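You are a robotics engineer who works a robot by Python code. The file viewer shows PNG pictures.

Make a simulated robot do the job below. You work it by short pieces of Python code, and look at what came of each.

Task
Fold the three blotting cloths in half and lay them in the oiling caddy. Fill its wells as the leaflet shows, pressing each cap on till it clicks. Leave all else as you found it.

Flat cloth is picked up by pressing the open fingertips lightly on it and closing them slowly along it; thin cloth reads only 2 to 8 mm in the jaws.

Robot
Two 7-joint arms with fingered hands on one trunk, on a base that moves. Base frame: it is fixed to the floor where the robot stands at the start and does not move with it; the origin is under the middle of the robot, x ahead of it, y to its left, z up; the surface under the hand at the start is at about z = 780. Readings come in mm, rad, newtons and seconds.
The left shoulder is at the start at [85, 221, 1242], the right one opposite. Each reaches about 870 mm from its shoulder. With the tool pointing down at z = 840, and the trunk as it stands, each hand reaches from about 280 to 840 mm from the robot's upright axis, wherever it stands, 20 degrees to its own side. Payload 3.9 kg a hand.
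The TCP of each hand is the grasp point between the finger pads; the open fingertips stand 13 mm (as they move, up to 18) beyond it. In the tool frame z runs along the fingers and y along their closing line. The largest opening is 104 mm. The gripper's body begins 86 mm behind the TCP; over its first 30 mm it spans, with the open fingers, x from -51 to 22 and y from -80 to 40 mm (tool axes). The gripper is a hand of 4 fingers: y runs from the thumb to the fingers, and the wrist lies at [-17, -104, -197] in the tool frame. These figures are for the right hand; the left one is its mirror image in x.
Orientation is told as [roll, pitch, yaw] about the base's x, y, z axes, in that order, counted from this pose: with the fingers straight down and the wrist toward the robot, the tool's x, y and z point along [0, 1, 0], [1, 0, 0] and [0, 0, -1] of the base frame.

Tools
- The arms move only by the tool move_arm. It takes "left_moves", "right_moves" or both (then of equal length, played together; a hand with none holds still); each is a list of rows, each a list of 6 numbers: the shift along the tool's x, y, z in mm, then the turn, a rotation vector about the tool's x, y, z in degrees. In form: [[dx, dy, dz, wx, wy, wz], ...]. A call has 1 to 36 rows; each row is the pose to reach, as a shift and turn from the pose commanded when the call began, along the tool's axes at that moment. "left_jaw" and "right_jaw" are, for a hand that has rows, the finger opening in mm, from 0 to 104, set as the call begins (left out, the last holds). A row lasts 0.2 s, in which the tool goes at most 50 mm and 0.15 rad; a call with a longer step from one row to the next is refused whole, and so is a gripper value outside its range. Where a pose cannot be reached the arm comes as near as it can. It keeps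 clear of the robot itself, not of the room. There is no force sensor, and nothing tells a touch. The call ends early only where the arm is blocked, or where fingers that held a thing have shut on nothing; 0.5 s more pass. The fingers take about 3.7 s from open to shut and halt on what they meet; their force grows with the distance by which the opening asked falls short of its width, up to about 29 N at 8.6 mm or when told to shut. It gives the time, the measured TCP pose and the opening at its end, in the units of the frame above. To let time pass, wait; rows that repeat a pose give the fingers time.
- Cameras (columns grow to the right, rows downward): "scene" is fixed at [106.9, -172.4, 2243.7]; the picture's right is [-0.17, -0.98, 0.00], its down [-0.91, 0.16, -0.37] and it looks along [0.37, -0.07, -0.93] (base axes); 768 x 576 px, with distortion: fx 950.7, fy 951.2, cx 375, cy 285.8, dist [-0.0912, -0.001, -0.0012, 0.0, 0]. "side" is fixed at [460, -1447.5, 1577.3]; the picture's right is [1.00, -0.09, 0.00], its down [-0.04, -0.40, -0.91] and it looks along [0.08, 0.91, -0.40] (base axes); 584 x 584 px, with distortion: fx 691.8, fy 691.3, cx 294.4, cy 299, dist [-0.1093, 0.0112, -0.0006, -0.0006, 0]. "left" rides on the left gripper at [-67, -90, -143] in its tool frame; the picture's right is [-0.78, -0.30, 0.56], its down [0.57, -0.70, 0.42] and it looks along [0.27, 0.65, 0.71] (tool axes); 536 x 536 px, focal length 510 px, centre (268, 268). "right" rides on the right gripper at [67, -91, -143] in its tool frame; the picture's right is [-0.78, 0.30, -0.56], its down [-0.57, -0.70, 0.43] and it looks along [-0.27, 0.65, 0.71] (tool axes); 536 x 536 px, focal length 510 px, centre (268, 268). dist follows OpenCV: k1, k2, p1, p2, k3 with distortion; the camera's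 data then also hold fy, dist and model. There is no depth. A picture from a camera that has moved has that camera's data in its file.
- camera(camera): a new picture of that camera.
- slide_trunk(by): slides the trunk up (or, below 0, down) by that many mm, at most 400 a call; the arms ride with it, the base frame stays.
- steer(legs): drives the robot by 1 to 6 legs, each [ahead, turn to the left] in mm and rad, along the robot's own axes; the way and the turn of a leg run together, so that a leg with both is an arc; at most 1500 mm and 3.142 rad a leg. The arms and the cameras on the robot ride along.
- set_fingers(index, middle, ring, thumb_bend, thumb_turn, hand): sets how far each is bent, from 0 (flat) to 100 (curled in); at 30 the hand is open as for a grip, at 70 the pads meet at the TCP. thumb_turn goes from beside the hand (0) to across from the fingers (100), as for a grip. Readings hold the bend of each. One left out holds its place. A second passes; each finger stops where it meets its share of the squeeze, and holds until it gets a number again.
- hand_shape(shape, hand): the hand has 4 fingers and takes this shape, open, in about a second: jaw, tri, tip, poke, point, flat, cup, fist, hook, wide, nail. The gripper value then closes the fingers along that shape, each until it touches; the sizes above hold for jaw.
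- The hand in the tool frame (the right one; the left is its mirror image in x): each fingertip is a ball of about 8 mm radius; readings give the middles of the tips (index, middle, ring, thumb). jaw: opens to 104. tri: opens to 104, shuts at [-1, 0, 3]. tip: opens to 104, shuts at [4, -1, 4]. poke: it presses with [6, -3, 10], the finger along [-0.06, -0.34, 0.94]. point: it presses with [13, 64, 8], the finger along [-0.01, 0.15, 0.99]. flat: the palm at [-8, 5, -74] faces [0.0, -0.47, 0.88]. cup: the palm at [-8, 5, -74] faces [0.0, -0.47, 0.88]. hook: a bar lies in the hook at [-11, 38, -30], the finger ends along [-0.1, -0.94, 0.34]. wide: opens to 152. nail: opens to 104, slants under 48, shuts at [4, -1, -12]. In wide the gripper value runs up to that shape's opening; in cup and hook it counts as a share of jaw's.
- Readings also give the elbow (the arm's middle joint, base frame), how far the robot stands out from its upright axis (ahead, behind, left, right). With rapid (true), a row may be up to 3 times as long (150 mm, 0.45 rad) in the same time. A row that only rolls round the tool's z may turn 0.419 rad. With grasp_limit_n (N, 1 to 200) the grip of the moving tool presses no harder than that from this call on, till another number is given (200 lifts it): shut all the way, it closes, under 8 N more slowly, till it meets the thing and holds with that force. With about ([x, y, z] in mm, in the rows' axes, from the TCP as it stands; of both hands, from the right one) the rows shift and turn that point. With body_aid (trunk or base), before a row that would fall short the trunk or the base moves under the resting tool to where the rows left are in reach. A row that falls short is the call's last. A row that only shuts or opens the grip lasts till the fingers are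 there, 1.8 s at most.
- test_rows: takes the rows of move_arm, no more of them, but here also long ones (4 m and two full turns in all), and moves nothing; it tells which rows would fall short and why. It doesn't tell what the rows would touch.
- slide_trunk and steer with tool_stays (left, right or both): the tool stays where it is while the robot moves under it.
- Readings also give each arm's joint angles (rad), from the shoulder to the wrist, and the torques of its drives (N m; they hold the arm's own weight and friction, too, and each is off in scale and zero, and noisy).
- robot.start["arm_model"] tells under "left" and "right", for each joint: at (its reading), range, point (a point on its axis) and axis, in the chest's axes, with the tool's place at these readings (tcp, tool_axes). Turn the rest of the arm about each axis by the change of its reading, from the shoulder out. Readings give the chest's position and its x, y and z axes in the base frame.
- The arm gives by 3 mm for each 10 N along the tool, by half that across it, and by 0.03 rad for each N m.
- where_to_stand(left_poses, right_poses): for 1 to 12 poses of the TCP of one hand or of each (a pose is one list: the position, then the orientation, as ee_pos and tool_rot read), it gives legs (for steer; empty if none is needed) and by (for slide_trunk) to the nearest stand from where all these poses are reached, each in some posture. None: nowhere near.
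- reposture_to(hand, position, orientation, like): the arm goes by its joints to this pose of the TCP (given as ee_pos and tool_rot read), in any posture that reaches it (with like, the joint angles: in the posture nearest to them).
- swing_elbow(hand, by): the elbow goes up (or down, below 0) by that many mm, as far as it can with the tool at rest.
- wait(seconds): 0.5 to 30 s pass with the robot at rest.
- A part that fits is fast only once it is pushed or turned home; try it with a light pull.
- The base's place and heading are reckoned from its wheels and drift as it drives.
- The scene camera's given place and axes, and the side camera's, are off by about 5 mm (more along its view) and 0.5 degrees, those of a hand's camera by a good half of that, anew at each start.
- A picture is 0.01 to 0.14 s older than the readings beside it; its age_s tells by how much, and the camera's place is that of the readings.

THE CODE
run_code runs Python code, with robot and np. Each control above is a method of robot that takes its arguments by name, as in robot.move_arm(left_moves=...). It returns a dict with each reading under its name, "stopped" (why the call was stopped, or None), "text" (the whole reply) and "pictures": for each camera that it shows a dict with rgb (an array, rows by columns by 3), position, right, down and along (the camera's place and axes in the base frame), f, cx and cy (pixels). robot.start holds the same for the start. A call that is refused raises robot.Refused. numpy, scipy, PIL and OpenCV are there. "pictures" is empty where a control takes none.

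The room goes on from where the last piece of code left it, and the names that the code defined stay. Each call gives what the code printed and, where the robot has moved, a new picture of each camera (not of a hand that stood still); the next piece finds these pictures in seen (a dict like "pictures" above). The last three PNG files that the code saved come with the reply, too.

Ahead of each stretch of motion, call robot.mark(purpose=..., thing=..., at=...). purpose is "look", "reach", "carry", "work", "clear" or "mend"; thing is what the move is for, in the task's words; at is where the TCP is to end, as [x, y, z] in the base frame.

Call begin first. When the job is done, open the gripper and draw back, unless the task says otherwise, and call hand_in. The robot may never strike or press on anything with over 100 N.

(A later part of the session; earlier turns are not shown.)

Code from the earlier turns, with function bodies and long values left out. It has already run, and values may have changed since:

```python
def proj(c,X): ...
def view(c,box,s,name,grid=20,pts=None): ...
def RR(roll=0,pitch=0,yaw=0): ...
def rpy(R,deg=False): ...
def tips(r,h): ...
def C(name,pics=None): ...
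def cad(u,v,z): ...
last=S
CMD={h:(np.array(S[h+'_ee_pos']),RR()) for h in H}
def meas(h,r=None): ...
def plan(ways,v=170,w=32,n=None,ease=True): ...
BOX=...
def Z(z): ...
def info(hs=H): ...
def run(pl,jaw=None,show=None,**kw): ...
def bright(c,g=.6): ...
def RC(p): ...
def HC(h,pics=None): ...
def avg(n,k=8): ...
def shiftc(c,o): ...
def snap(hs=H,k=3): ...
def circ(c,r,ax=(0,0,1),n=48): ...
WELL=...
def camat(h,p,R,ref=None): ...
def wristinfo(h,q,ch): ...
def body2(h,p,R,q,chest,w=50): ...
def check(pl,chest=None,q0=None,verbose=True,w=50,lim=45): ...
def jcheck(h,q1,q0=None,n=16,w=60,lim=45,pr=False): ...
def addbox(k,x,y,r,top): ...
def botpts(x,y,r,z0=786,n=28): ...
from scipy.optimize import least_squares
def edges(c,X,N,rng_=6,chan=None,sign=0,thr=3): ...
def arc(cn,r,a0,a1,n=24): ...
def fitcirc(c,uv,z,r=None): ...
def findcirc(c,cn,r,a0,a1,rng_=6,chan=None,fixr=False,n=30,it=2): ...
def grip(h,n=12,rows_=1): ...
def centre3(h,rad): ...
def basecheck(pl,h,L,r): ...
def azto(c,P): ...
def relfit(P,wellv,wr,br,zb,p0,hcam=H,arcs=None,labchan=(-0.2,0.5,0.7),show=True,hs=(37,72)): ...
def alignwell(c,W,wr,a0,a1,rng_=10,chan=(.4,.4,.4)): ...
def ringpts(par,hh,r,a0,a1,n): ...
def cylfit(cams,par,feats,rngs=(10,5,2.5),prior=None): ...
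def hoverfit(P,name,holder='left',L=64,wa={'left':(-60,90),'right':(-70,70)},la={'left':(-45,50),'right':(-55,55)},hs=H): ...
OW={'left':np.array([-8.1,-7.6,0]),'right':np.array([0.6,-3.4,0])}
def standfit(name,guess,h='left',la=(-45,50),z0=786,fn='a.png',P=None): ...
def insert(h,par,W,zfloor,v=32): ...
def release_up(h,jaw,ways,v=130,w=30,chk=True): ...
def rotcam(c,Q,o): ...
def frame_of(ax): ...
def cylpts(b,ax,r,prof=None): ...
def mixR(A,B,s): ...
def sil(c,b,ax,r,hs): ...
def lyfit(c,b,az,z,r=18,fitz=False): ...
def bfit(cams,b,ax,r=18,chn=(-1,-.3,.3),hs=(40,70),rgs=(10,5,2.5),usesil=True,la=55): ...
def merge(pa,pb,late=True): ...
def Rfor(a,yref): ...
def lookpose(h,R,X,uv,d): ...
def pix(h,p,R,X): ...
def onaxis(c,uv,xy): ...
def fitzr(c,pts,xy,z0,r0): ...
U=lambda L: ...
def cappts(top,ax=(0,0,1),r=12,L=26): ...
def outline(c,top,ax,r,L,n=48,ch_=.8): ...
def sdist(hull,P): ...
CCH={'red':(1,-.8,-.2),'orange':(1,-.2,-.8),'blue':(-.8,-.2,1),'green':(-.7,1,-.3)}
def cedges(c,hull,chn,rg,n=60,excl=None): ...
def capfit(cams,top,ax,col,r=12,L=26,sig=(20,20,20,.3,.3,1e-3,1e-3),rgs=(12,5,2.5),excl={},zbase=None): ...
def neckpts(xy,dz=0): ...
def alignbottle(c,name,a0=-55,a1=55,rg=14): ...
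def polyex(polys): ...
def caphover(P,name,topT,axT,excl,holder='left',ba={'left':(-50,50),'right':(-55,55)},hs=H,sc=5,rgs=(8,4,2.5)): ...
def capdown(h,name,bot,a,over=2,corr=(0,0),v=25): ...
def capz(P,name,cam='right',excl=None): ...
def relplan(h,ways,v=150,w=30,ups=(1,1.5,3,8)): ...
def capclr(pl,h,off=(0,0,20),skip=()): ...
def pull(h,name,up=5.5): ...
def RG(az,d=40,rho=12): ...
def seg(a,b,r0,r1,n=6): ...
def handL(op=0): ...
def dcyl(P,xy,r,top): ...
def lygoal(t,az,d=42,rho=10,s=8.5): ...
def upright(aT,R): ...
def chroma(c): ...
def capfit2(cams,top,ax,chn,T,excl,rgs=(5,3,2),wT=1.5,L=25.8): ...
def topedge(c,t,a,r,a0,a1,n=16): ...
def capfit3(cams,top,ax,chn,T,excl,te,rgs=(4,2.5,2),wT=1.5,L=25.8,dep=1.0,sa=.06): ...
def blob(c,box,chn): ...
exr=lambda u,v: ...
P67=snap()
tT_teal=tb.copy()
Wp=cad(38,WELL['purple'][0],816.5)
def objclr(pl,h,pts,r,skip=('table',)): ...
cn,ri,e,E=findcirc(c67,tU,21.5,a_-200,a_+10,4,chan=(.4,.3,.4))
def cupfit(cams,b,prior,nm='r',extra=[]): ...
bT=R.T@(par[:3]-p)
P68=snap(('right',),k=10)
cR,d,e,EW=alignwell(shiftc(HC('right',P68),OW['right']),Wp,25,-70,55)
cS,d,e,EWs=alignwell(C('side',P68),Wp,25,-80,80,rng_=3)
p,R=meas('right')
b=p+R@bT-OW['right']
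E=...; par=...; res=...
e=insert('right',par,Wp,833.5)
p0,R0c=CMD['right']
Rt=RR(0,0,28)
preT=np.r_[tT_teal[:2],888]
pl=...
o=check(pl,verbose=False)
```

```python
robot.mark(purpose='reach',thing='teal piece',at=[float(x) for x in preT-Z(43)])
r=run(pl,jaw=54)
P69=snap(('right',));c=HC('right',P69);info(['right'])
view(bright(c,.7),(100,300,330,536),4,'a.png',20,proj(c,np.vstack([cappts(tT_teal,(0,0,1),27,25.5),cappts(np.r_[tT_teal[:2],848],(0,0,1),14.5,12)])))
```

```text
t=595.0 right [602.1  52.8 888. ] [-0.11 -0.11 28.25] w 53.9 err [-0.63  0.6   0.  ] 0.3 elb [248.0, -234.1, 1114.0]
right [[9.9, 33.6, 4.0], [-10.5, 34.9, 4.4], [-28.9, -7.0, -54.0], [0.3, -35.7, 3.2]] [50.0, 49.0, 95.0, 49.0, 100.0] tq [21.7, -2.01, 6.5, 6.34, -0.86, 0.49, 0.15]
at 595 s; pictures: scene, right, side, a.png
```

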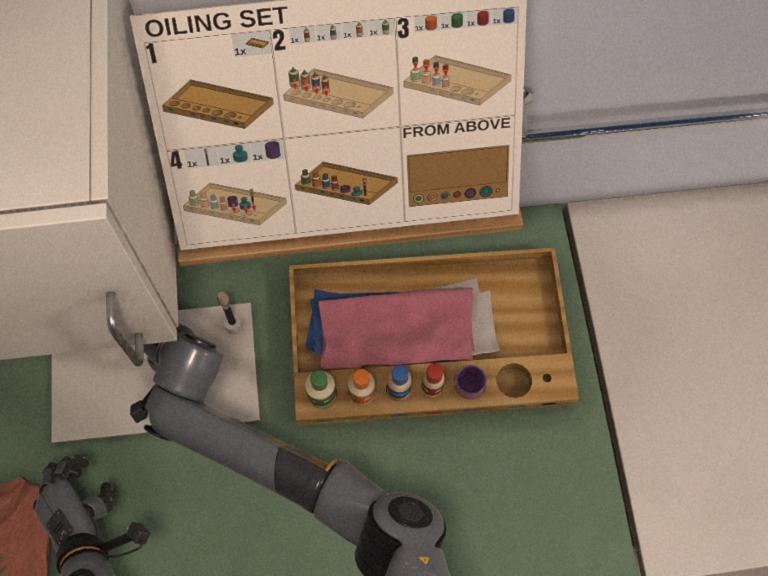

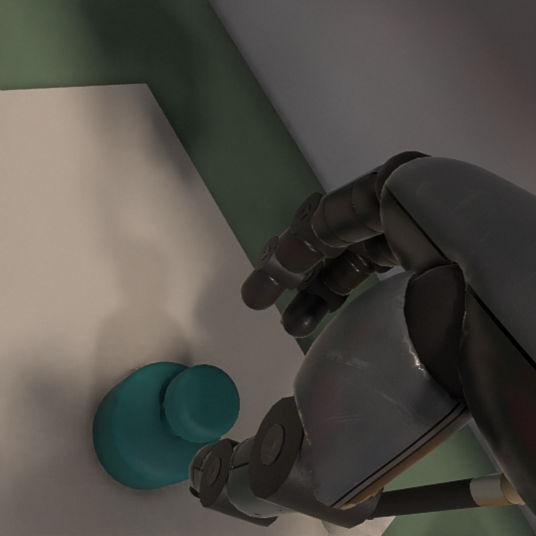

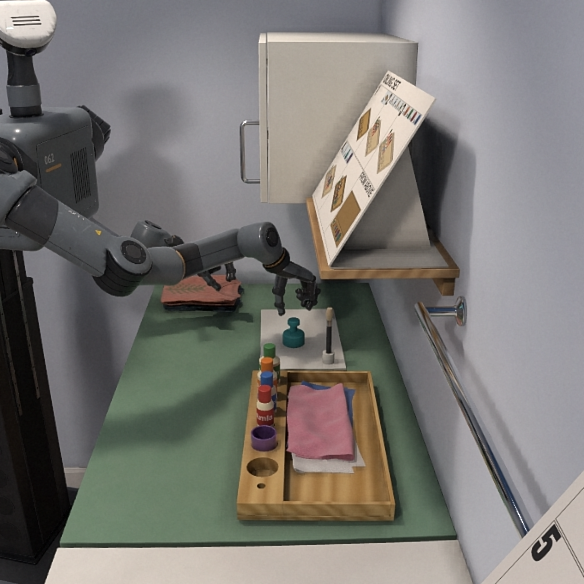

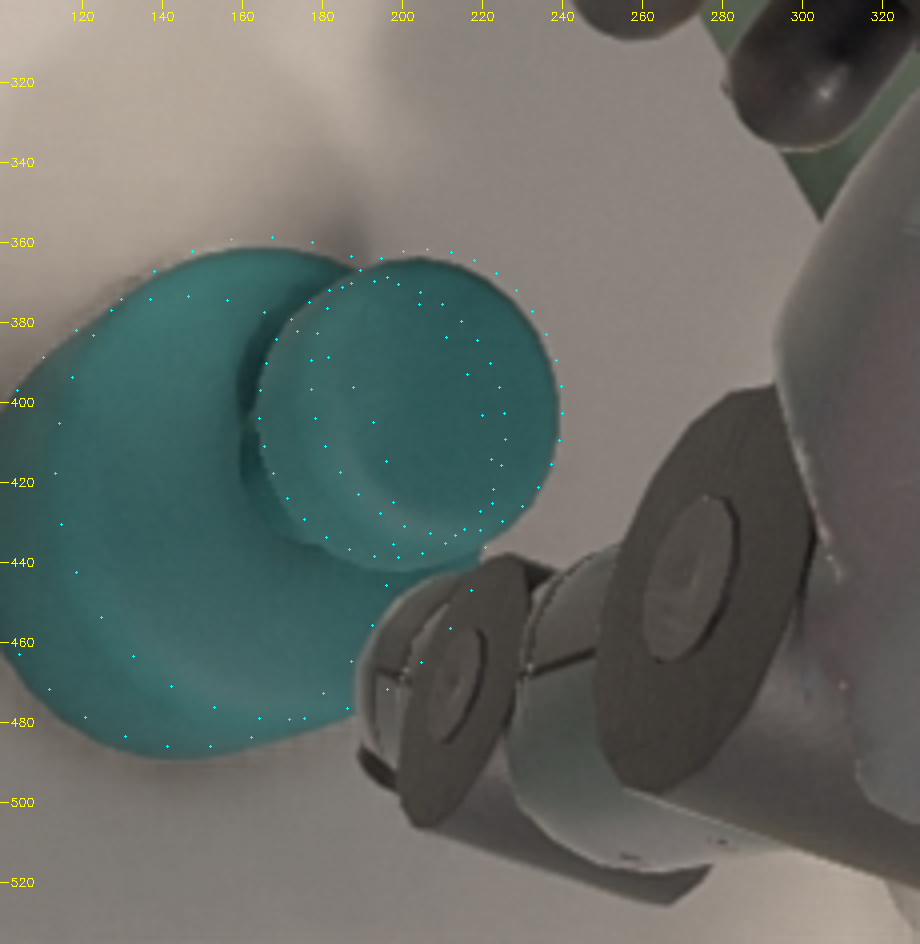

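```python
tb,a,rb,Lb,res,Eb=capfit({'r':c},tT_teal,(0,0,1),'teal',26.9,25.5,sig=(20,20,20,.0005,.0005,1,2),zbase=786,excl={'r':polyex([[(186,355),(260,355),(260,500),(186,500)]])},rgs=(6,4,2.5));print(tb,rb,Lb,res)
a_=azto(c,tb)
for nm,cc,xy,rng_a in[('P69',c,tb[:2],(110,250)),('P67',HC('right',P67),tT_teal[:2],(100,260))]:
    a_=azto(cc,np.r_[xy,840])
    X=np.r_[xy,847];E=edges(cc,arc(X,14,a_+rng_a[0],a_+rng_a[1],20),arc(X,15,a_+rng_a[0],a_+rng_a[1],20),6,(1,-.2,-.2));print(nm,'top',fitzr(cc,E[:,:2],xy,847,14))
    X=np.r_[xy,836];E=edges(cc,arc(X,14.5,a_-50,a_+30,20),arc(X,15.5,a_-50,a_+30,20),4,(0,-.5,-.5));print(nm,'bot',fitzr(cc,E[:,:2],xy,836,14))
Sd=avg('side',8);cd=C('side',{'side':Sd});X=np.r_[tb[:2],0]-[4,-8,0]
view(bright(cd,.7),(275,305,345,375),13,'a.png',10,proj(cd,np.vstack([circ(X+Z(z),r,n=16) for z,r in((786,27),(836,14.5),(848,14.5))])))
```

```text
[601.35  51.51 811.78] 27.014608687638194 25.778464192164382 {'r': 0.05}
P69 top (array([848.4,  14.6]), np.float64(0.31))
P69 bot (array([839.1,  15.5]), np.float64(0.63))
P67 top (array([848.3,  14.5]), np.float64(0.21))
P67 bot (array([838.4,  15.2]), np.float64(0.15))
at 595 s; pictures: a.png
```

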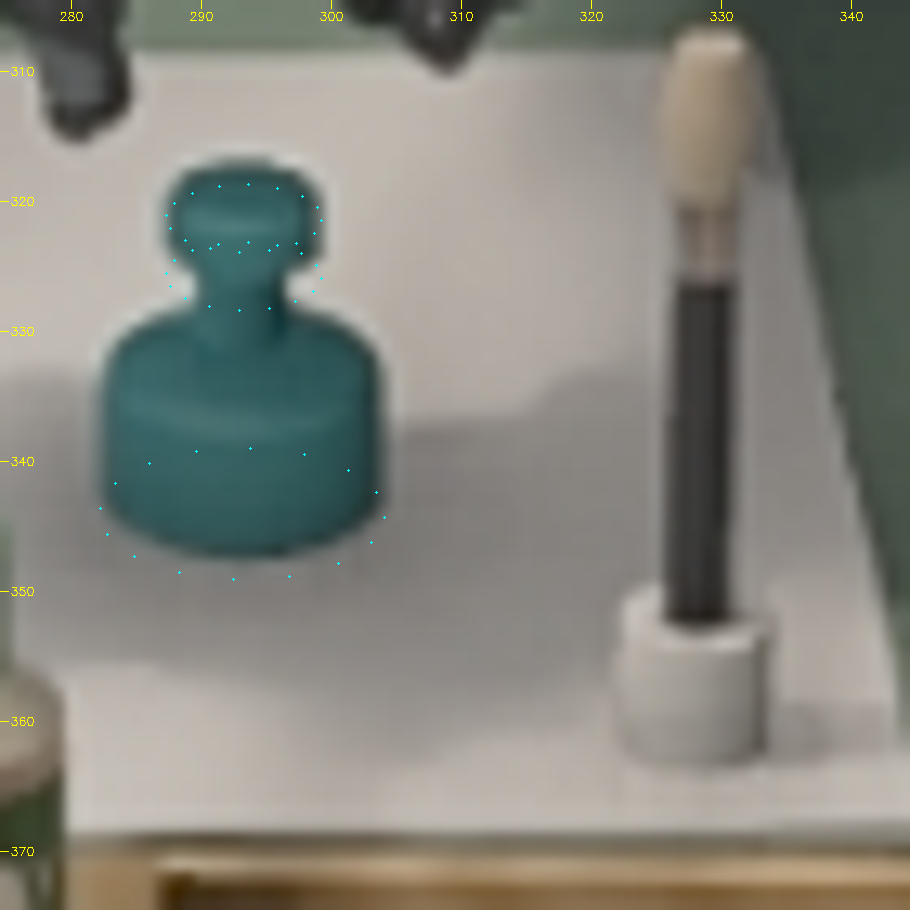

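```python
pm,Rm=meas('right');g=np.r_[tb[:2],845.6]-Rt@[-.3,-1.0,0]+(CMD['right'][0]-pm)*.5
robot.mark(purpose='reach',thing='teal piece',at=[float(x) for x in g])
pl=plan({'right':[(g+Z(20),Rt),(g,Rt)]},v=70,w=20)
run(pl,jaw=44)
r=grip('right',15);print(centre3('right',15))
P70={'right':robot.camera(camera='right')['pictures']['right']};c=HC('right',P70)
view(bright(c,.7),(90,280,340,500),4,'a.png',20,proj(c,np.vstack([cappts(tb,(0,0,1),27,25.8),cappts(np.r_[tb[:2],848],(0,0,1),14.6,10)])))
```

```text
t=596.6 right [602.3  52.2 844.9] [-0.   -0.29 28.02] w 43.7 err [-0.11  0.26 -0.7 ] 0.29 elb [256.9, -231.1, 1126.0]
t=598.5 right [602.3  52.  844.8] [-0.   -0.29 28.02] w 18.3 err [-0.11  0.06 -0.8 ] 0.29 elb [256.9, -231.1, 1126.0]
right [[8.1, 16.7, 4.2], [-10.6, 13.0, 2.1], [-30.1, -7.1, -60.0], [-0.9, -18.1, 1.4]] [63.0, 67.0, 99.0, 62.0, 100.0] tq [23.6, -2.01, 6.84, 4.48, -0.81, 0.47, 0.14]
[ 1.7 -0.2 18.1]
at 599 s; pictures: scene, right, side, a.png
```

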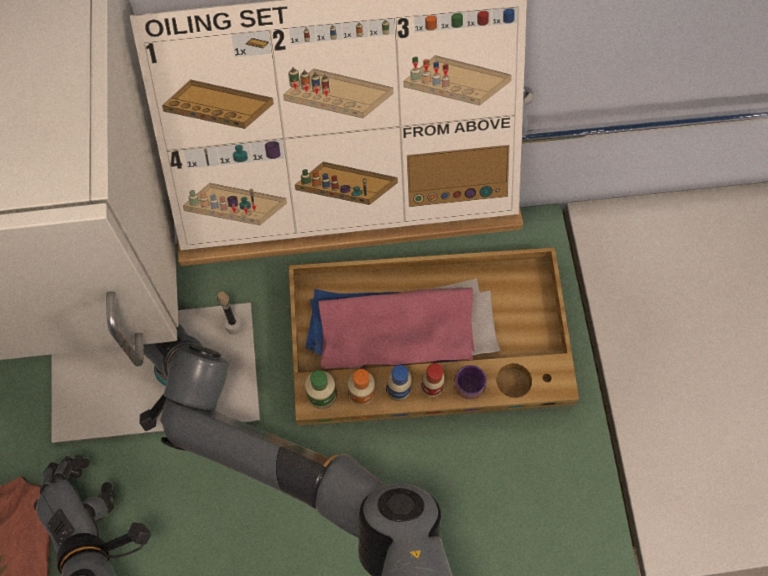

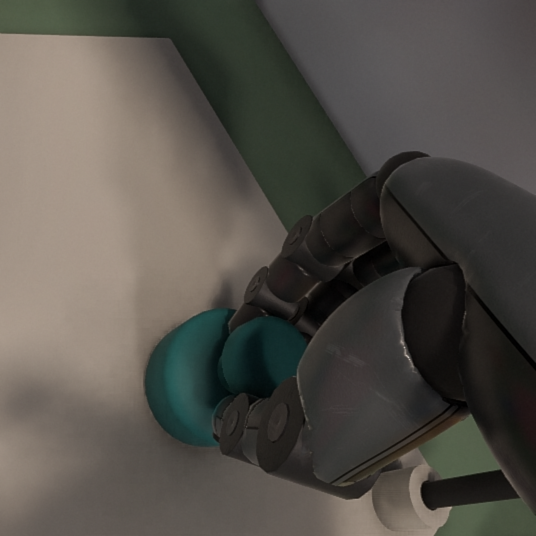

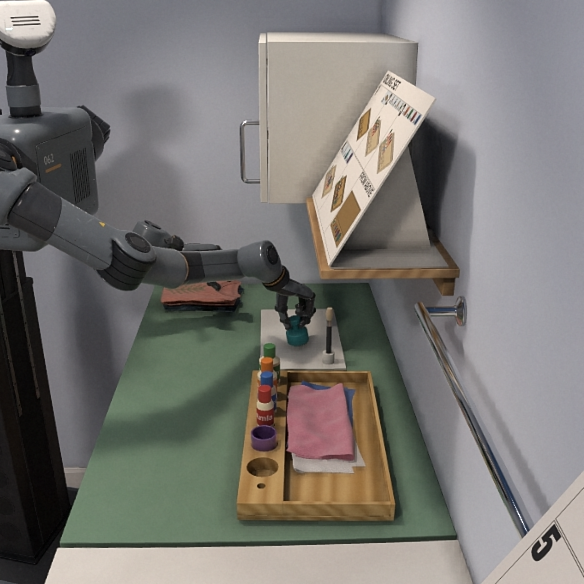

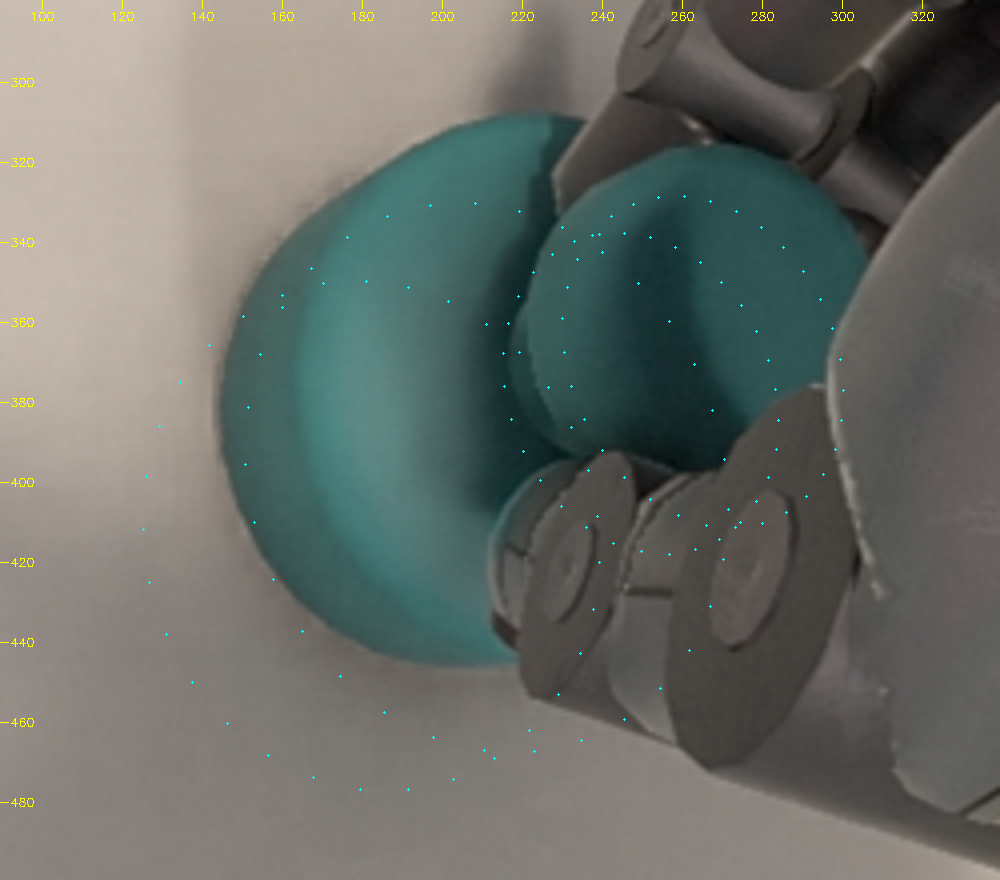

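```python
Sd=avg('side',10);cd=C('side',{'side':Sd})
view(bright(cd,.6),(265,290,335,360),13,'b.png',10)
ex={'r':polyex([[(222,290),(330,290),(330,500),(210,500),(210,400)]])}
t2,a2,rb,Lb,res,Eb=capfit({'r':c},tb+[10,7,0],(0,0,1),'teal',27,25.8,sig=(20,20,20,.3,.3,.01,.01),excl=ex,rgs=(15,8,4,2.5));print(t2,np.degrees(a2[:2]),res,'base',t2-a2*25.8)
view(bright(c,.7),(110,280,340,480),4.4,'a.png',20,np.vstack([Eb['r'][:,:2],proj(c,np.vstack([cappts(t2,a2,27,25.8),cappts(t2+a2*36.4,a2,14.6,10)]))]))
print(tips(last,'right'))
```

```text
[611.73  55.57 814.15] [-6.24 -3.21] {'r': 0.15} base [614.55  57.02 788.54]
[[613.26  67.01 840.68]
 [618.76  48.75 842.77]
 [609.91  21.95 904.76]
 [586.75  42.71 843.31]]
at 599 s; pictures: b.png, a.png
```

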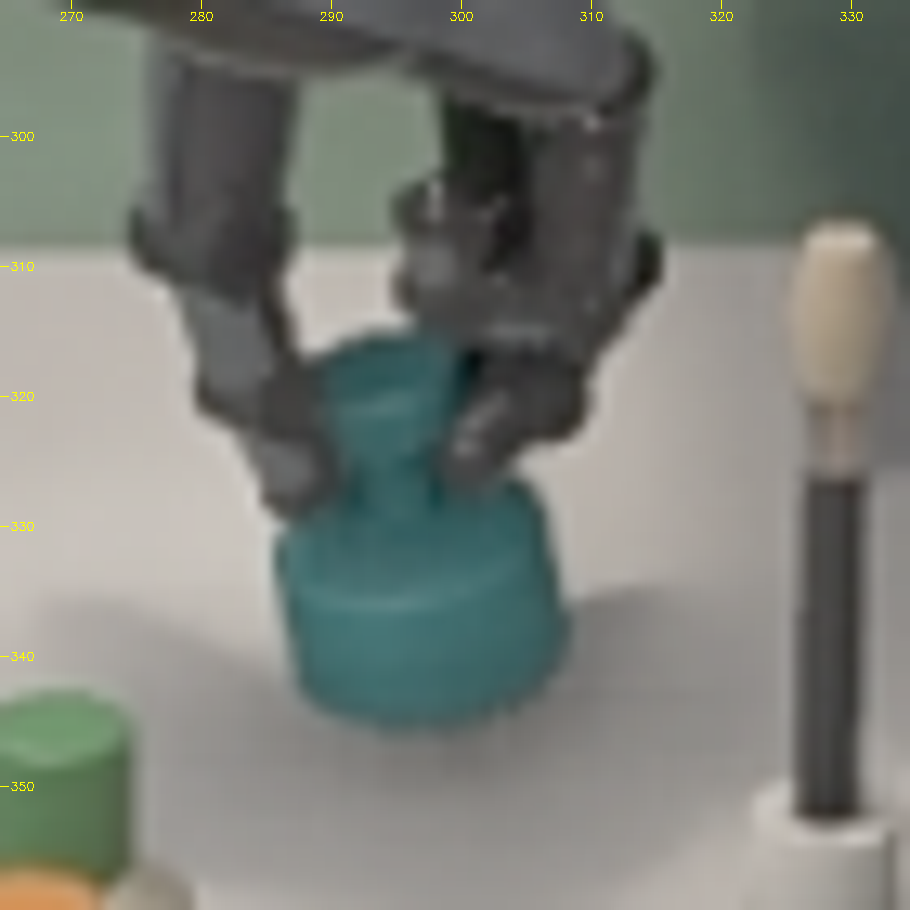

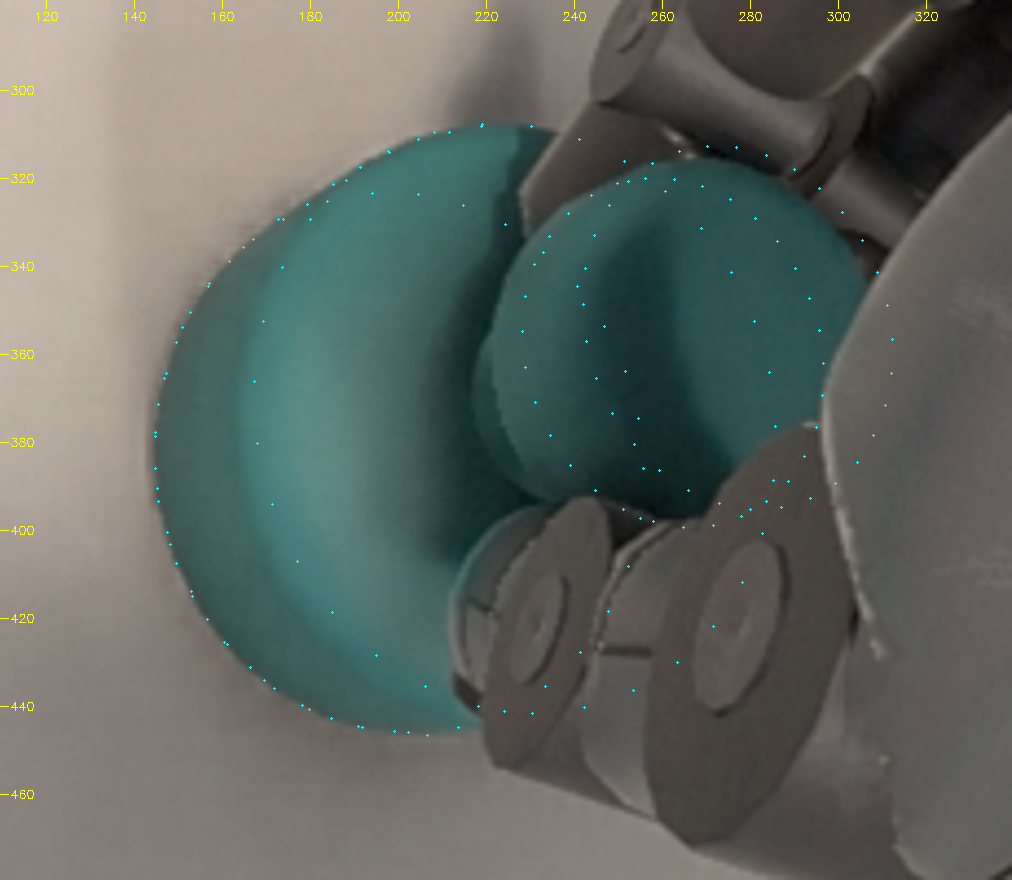

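```python
def multifit(cams,base,ax,parts,chn,sig=(20,20,20,.3,.3),rgs=(8,4,2.5),wts={}):
    """parts: list of (cam, h0,h1,r,chamfer, excl)"""
    ax0=np.array(ax,float)/np.linalg.norm(ax);u=np.cross(ax0,[0,1.,0]);u/=np.linalg.norm(u);w=np.cross(ax0,u)
    x=np.r_[base,0,0].astype(float);x0=x.copy();AX=lambda x:(ax0+u*x[3]+w*x[4])/np.linalg.norm(ax0+u*x[3]+w*x[4])
    OL=lambda x,P:outline(cams[P[0]],x[:3]+AX(x)*P[2],AX(x),P[3],P[2]-P[1],ch_=P[4])
    for rg in rgs:
        Es=[cedges(cams[P[0]],OL(x,P),chn,max(2,rg*(.4 if P[0]=='s' else 1)),excl=P[5]) for P in parts]
        f=lambda x:np.r_[np.concatenate([sdist(OL(x,P),E[:,:2])*wts.get(P[0],1) for P,E in zip(parts,Es)]),(x-x0)/np.array(sig)]
        x=least_squares(f,x,loss='soft_l1',f_scale=.4,x_scale=[1,1,1,.03,.03],jac=lambda x:np.column_stack([(f(x+d)-f(x-d))/(2*np.abs(d).sum()) for d in np.diag([.05,.05,.05,.002,.002])])).x
    return x[:3],AX(x),[round(float(np.median(np.abs(sdist(OL(x,P),E[:,:2])))),2) for P,E in zip(parts,Es)],{k:np.vstack([E[:,:2] for P,E in zip(parts,Es) if P[0]==k]) for k in cams}
base0=np.r_[tb[:2],786]
cs0=shiftc(C('side',P69),np.array([-4,8,0.])*-1*-1*-1)
b_,a_,res,E=multifit({'s':cs0},base0,(0,0,1),[('s',0,25.8,27,.8,lambda u,v:v<332),('s',52,62.4,14.8,.8,lambda u,v:v>323)],'teal' and CCH['teal'],sig=(20,20,.01,1e-4,1e-4),rgs=(12,6,4));print(b_-base0,res)
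dS=np.array([4,-8,0.])-(b_-base0)*-1*-1
cs0b=shiftc(cs0,b_-base0);cS=dict(cs0b);cS['rgb']=Sd['rgb'] if isinstance(Sd,dict) else Sd
exb=polyex([[(222,290),(330,290),(330,500),(210,500),(210,400)]]);exk=lambda u,v:not((u<232 and 345<v<385) or (v<345 and 240<u<300))
b_,a_,res,E=multifit({'r':c,'s':cS},t2-a2*25.8,a2,[('r',0,25.8,27,.8,exb),('r',52,62.4,14.8,.8,lambda u,v:not(v<345 and 240<u<300)),('s',0,25.8,27,.8,lambda u,v:v<330)],CCH['teal'],wts={'s':2})
p,R=meas('right');bT=R.T@(b_-p);uA=R.T@a_;print(b_,np.degrees(a_[:2]),res,bT,uA)
tp=lambda b,a:np.vstack([cappts(b+a*25.8,a,27,25.8),cappts(b+a*62.4,a,14.8,10.4)])
view(bright(c,.7),(110,280,340,480),4.4,'a.png',20,np.vstack([E['r'],proj(c,tp(b_,a_))]))
view(bright(cS,.6),(270,300,325,355),16,'b.png',10,np.vstack([E['s'],proj(cS,tp(b_,a_))]))
```

```text
[-7.63 24.19 -0.  ] [0.6, 0.45]
[613.74  56.92 791.36] [-10.02  -3.15] [0.23, 0.26, 0.26] [-1.02 12.14 53.5 ] [ 0.03 -0.18 -0.98]
at 599 s; pictures: a.png, b.png
```

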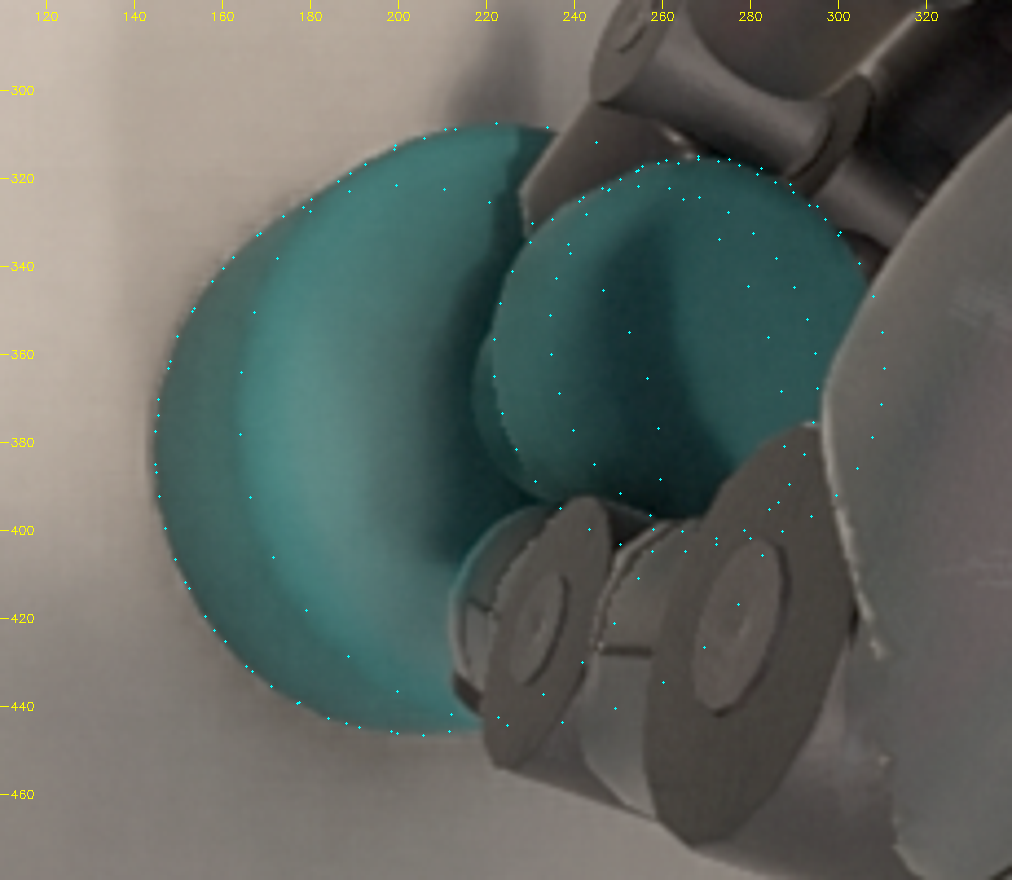

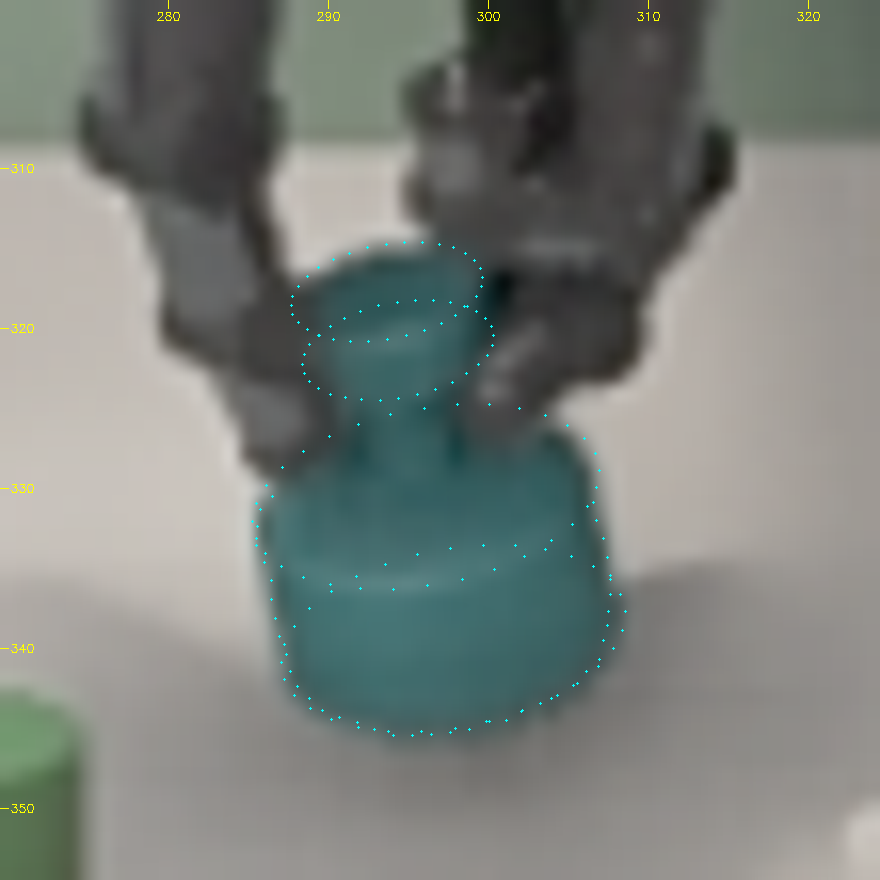

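```python
for k in('teal','tealb'): BOX.pop(k)
Wt=cad(38,WELL['teal'][0],816.5)
p0,R0c=CMD['right'];Rb=upright(uA,RR(0,0,8));hv=Wt+[-.5,-9.5,14]-Rb@bT;print(hv,rpy(Rb,True))
pl=plan({'right':[(p0+[-5,-4,35],R0c),(np.array([545,-40,930.]),mixR(R0c,Rb,.1)),(np.array([490,-150,978.]),mixR(R0c,Rb,.35)),(np.array([480,-370,975.]),mixR(R0c,Rb,.85)),(hv+[0,0,40],Rb),(hv,Rb)]},v=160,w=30)
check(pl,w=30)
e1=np.cross(uA,[1,0,0]);e1/=np.linalg.norm(e1);e2=np.cross(uA,e1)
cl_=objclr(pl,'right',[bT+uA*hh+27*(e1*np.cos(x)+e2*np.sin(x)) for x in np.linspace(0,6.28,12) for hh in(0,25)],0);print(cl_)
assert all(d>=10 for d,k in cl_ if k!='caddy')
THING='teal piece'
robot.mark(purpose='carry',thing=THING,at=[float(x) for x in hv-Z(40)])
r=run(pl);info(['right'])
P71=snap(('right',),k=10)
view(bright(HC('right',P71),.7),(90,260,360,536),3.6,'a.png',20)
view(bright(C('side',P71),.7),(230,410,300,495),12,'b.png',10)
```

```text
[ 493.81 -471.25  885.31] [ 1.95 10.09  8.17]
right N 23 ikerr 0.3 jm 0.4 q [0.67, 1.11, -0.95, 1.57, 1.22, -0.83, 0.14] elb [  91. -500. 1194.] ezmax 1226 {'cabinet': (27, 2, 16), 'w_cup': (44, 22, 9)}
arm-arm (97, 1)
[(14, 'caddy'), (20, 'wn_red'), (22, 'wn_bl'), (23, 'w_cup'), (23, 'wn_gr'), (23, 'wn_or')]
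t=603.7 right [ 492.7 -471.6  885. ] [1.78 9.91 8.14] w 16.7 err [-1.11 -0.35 -0.31] 0.25 elb [87.9, -500.0, 1192.0]
right [[8.7, 16.5, 4.6], [-11.0, 11.0, 2.1], [-30.2, -3.5, -65.2], [1.2, -16.8, 2.6]] [63.0, 68.0, 100.0, 62.0, 100.0] tq [21.63, 8.94, 10.18, 2.44, -0.68, 0.42, 0.14]
at 604 s; pictures: scene, right, side, a.png, b.png
```

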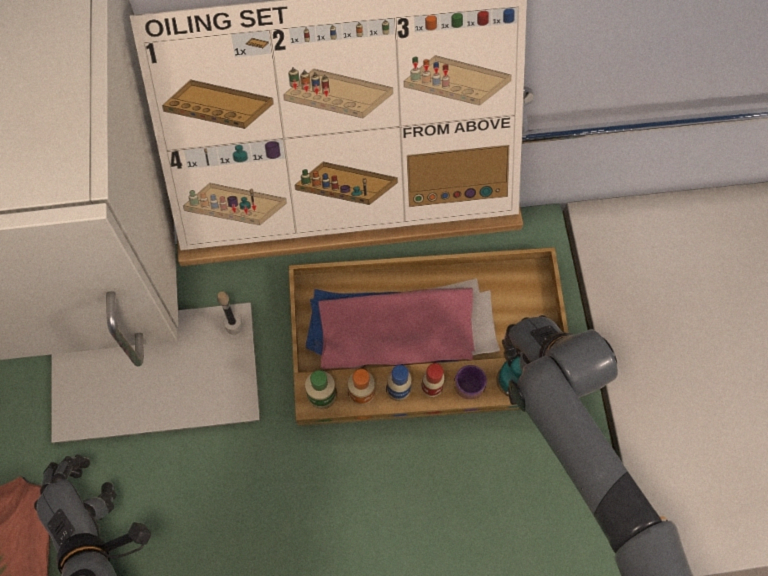

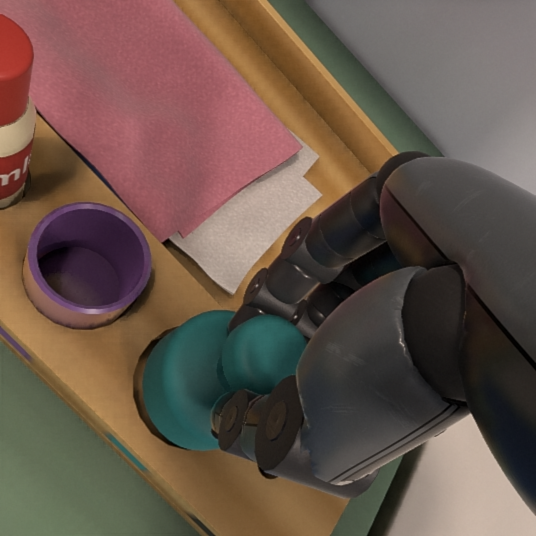

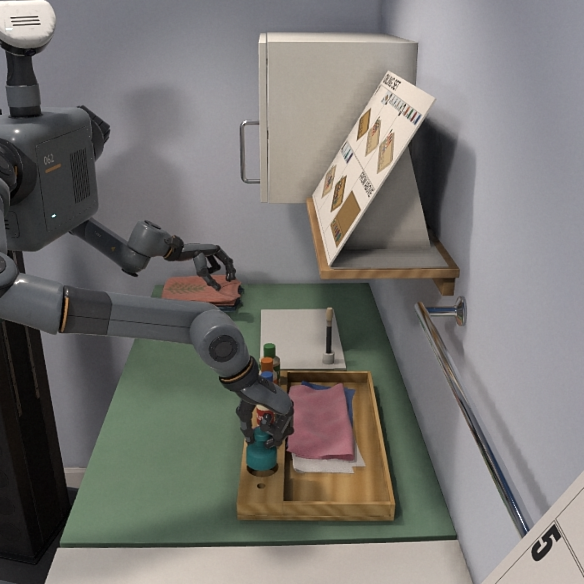

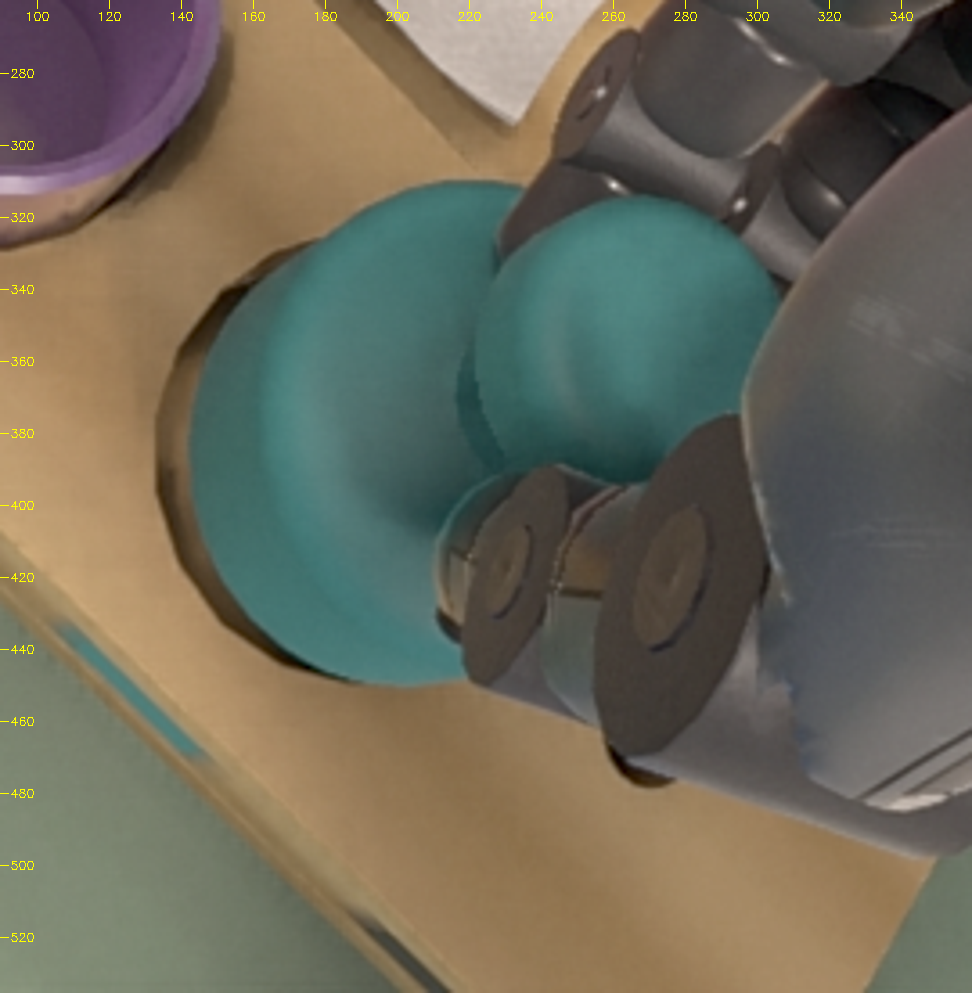

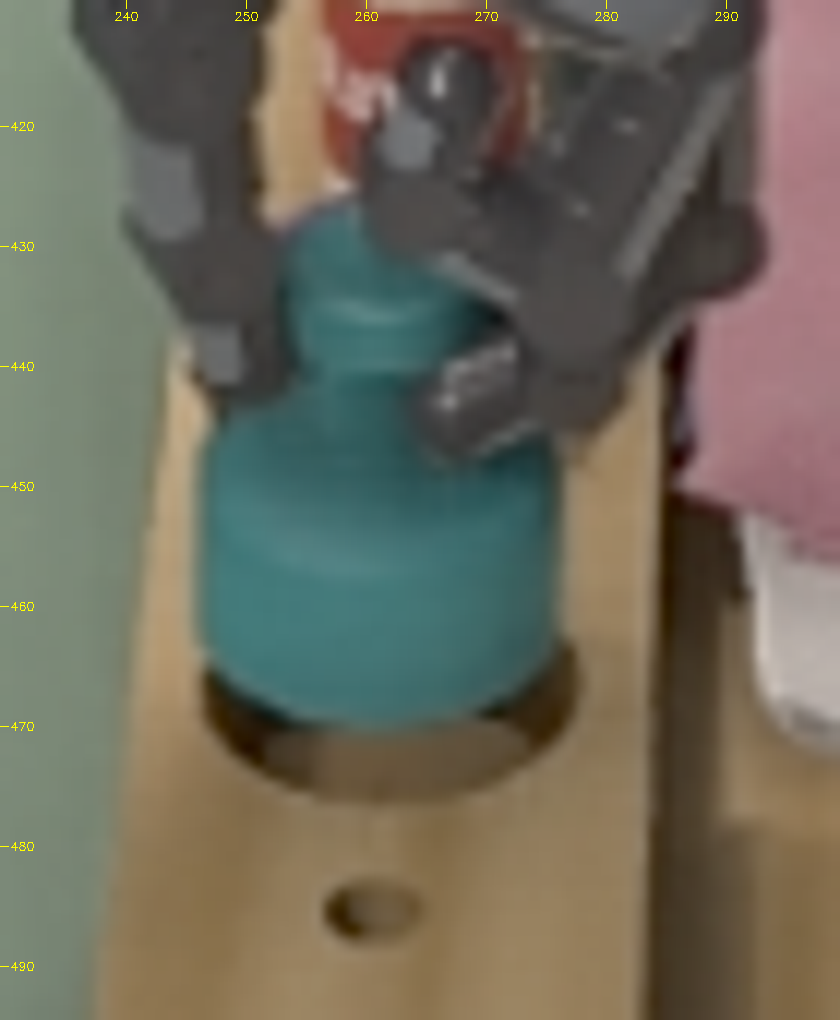

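```python
cR,d,e,EW=alignwell(shiftc(HC('right',P71),OW['right']),Wt,28,-65,45,rng_=7);OW['right']=OW['right']+d;print(OW['right'],e)
cS,d,e,EWs=alignwell(C('side',P71),Wt,28,-80,80,rng_=3);print(d,e)
p,R=meas('right');b=p+R@bT-OW['right'];print('by grasp',b-Wt)
b_,a_,res,E=multifit({'r':cR,'s':cS},b,R@uA,[('r',0,25.8,27,.8,exb),('r',52,62.4,14.8,.8,lambda u,v:not(v<345 and 235<u<300)),('s',0,25.8,27,.8,lambda u,v:v<448)],CCH['teal'],sig=(5,5,5,.1,.1),wts={'s':2})
print('fit',b_-Wt,np.degrees(a_[:2]),res)
view(bright(cR,.7),(110,280,340,480),4.4,'a.png',20,np.vstack([E['r'],EW,proj(cR,tp(b_,a_))]))
view(bright(cS,.6),(235,420,290,485),15,'b.png',10,np.vstack([E['s'],EWs,proj(cS,tp(b_,a_))]))
```

```text
[-1.77 -9.4   0.  ] 0.10304059215109262
[-0.05  0.65  0.  ] 0.010528249197003348
by grasp [ 0.35 -0.59 13.7 ]
fit [-2.02 -0.43 13.44] [ 2.66 -0.03] [0.26, 0.29, 0.23]
at 604 s; pictures: a.png, b.png
```

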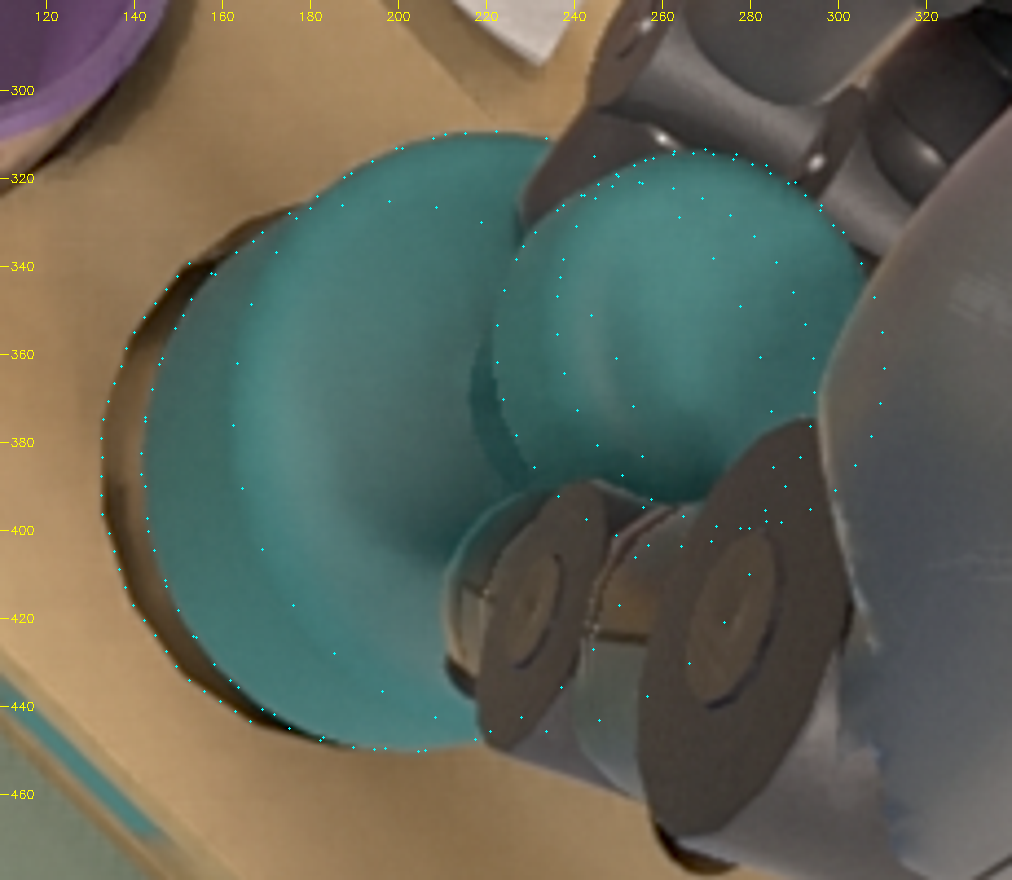

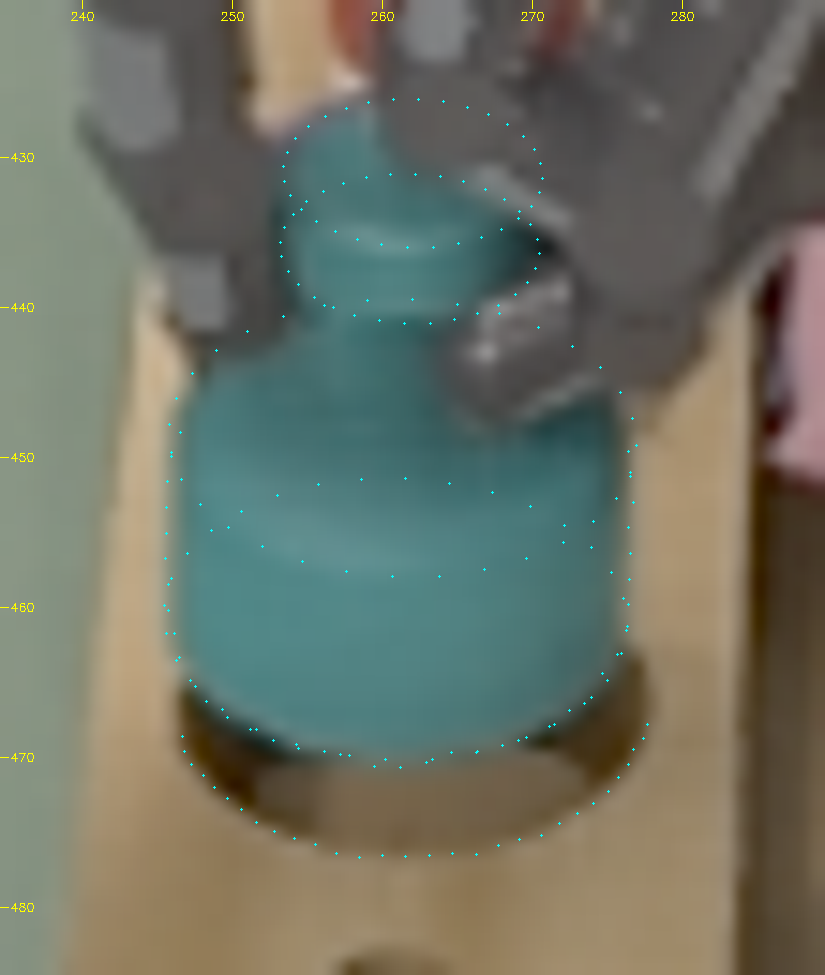

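```python
par=np.r_[b_,a_[:2]/a_[2]]
e=insert('right',par,Wt,844.3);print(e)
P72=snap(('right',),k=6)
view(bright(C('side',P72),.7),(230,410,300,495),12,'b.png',10)
```

```text
t=605.8 right [ 493.3 -471.1  846.5] [1.43 7.1  8.02] w 16.4 err [ 0.02 -0.3   2.2 ] 0.38 elb [85.8, -491.9, 1171.9]
right [[8.7, 16.5, 4.6], [-11.0, 11.0, 2.1], [-30.2, -3.5, -65.2], [-0.2, -17.2, 2.7]] [64.0, 69.0, 100.0, 63.0, 100.0] tq [19.67, 7.59, 7.61, 1.89, -0.52, 0.28, 0.06]
2.2000000000000455
at 606 s; pictures: scene, right, side, b.png
```

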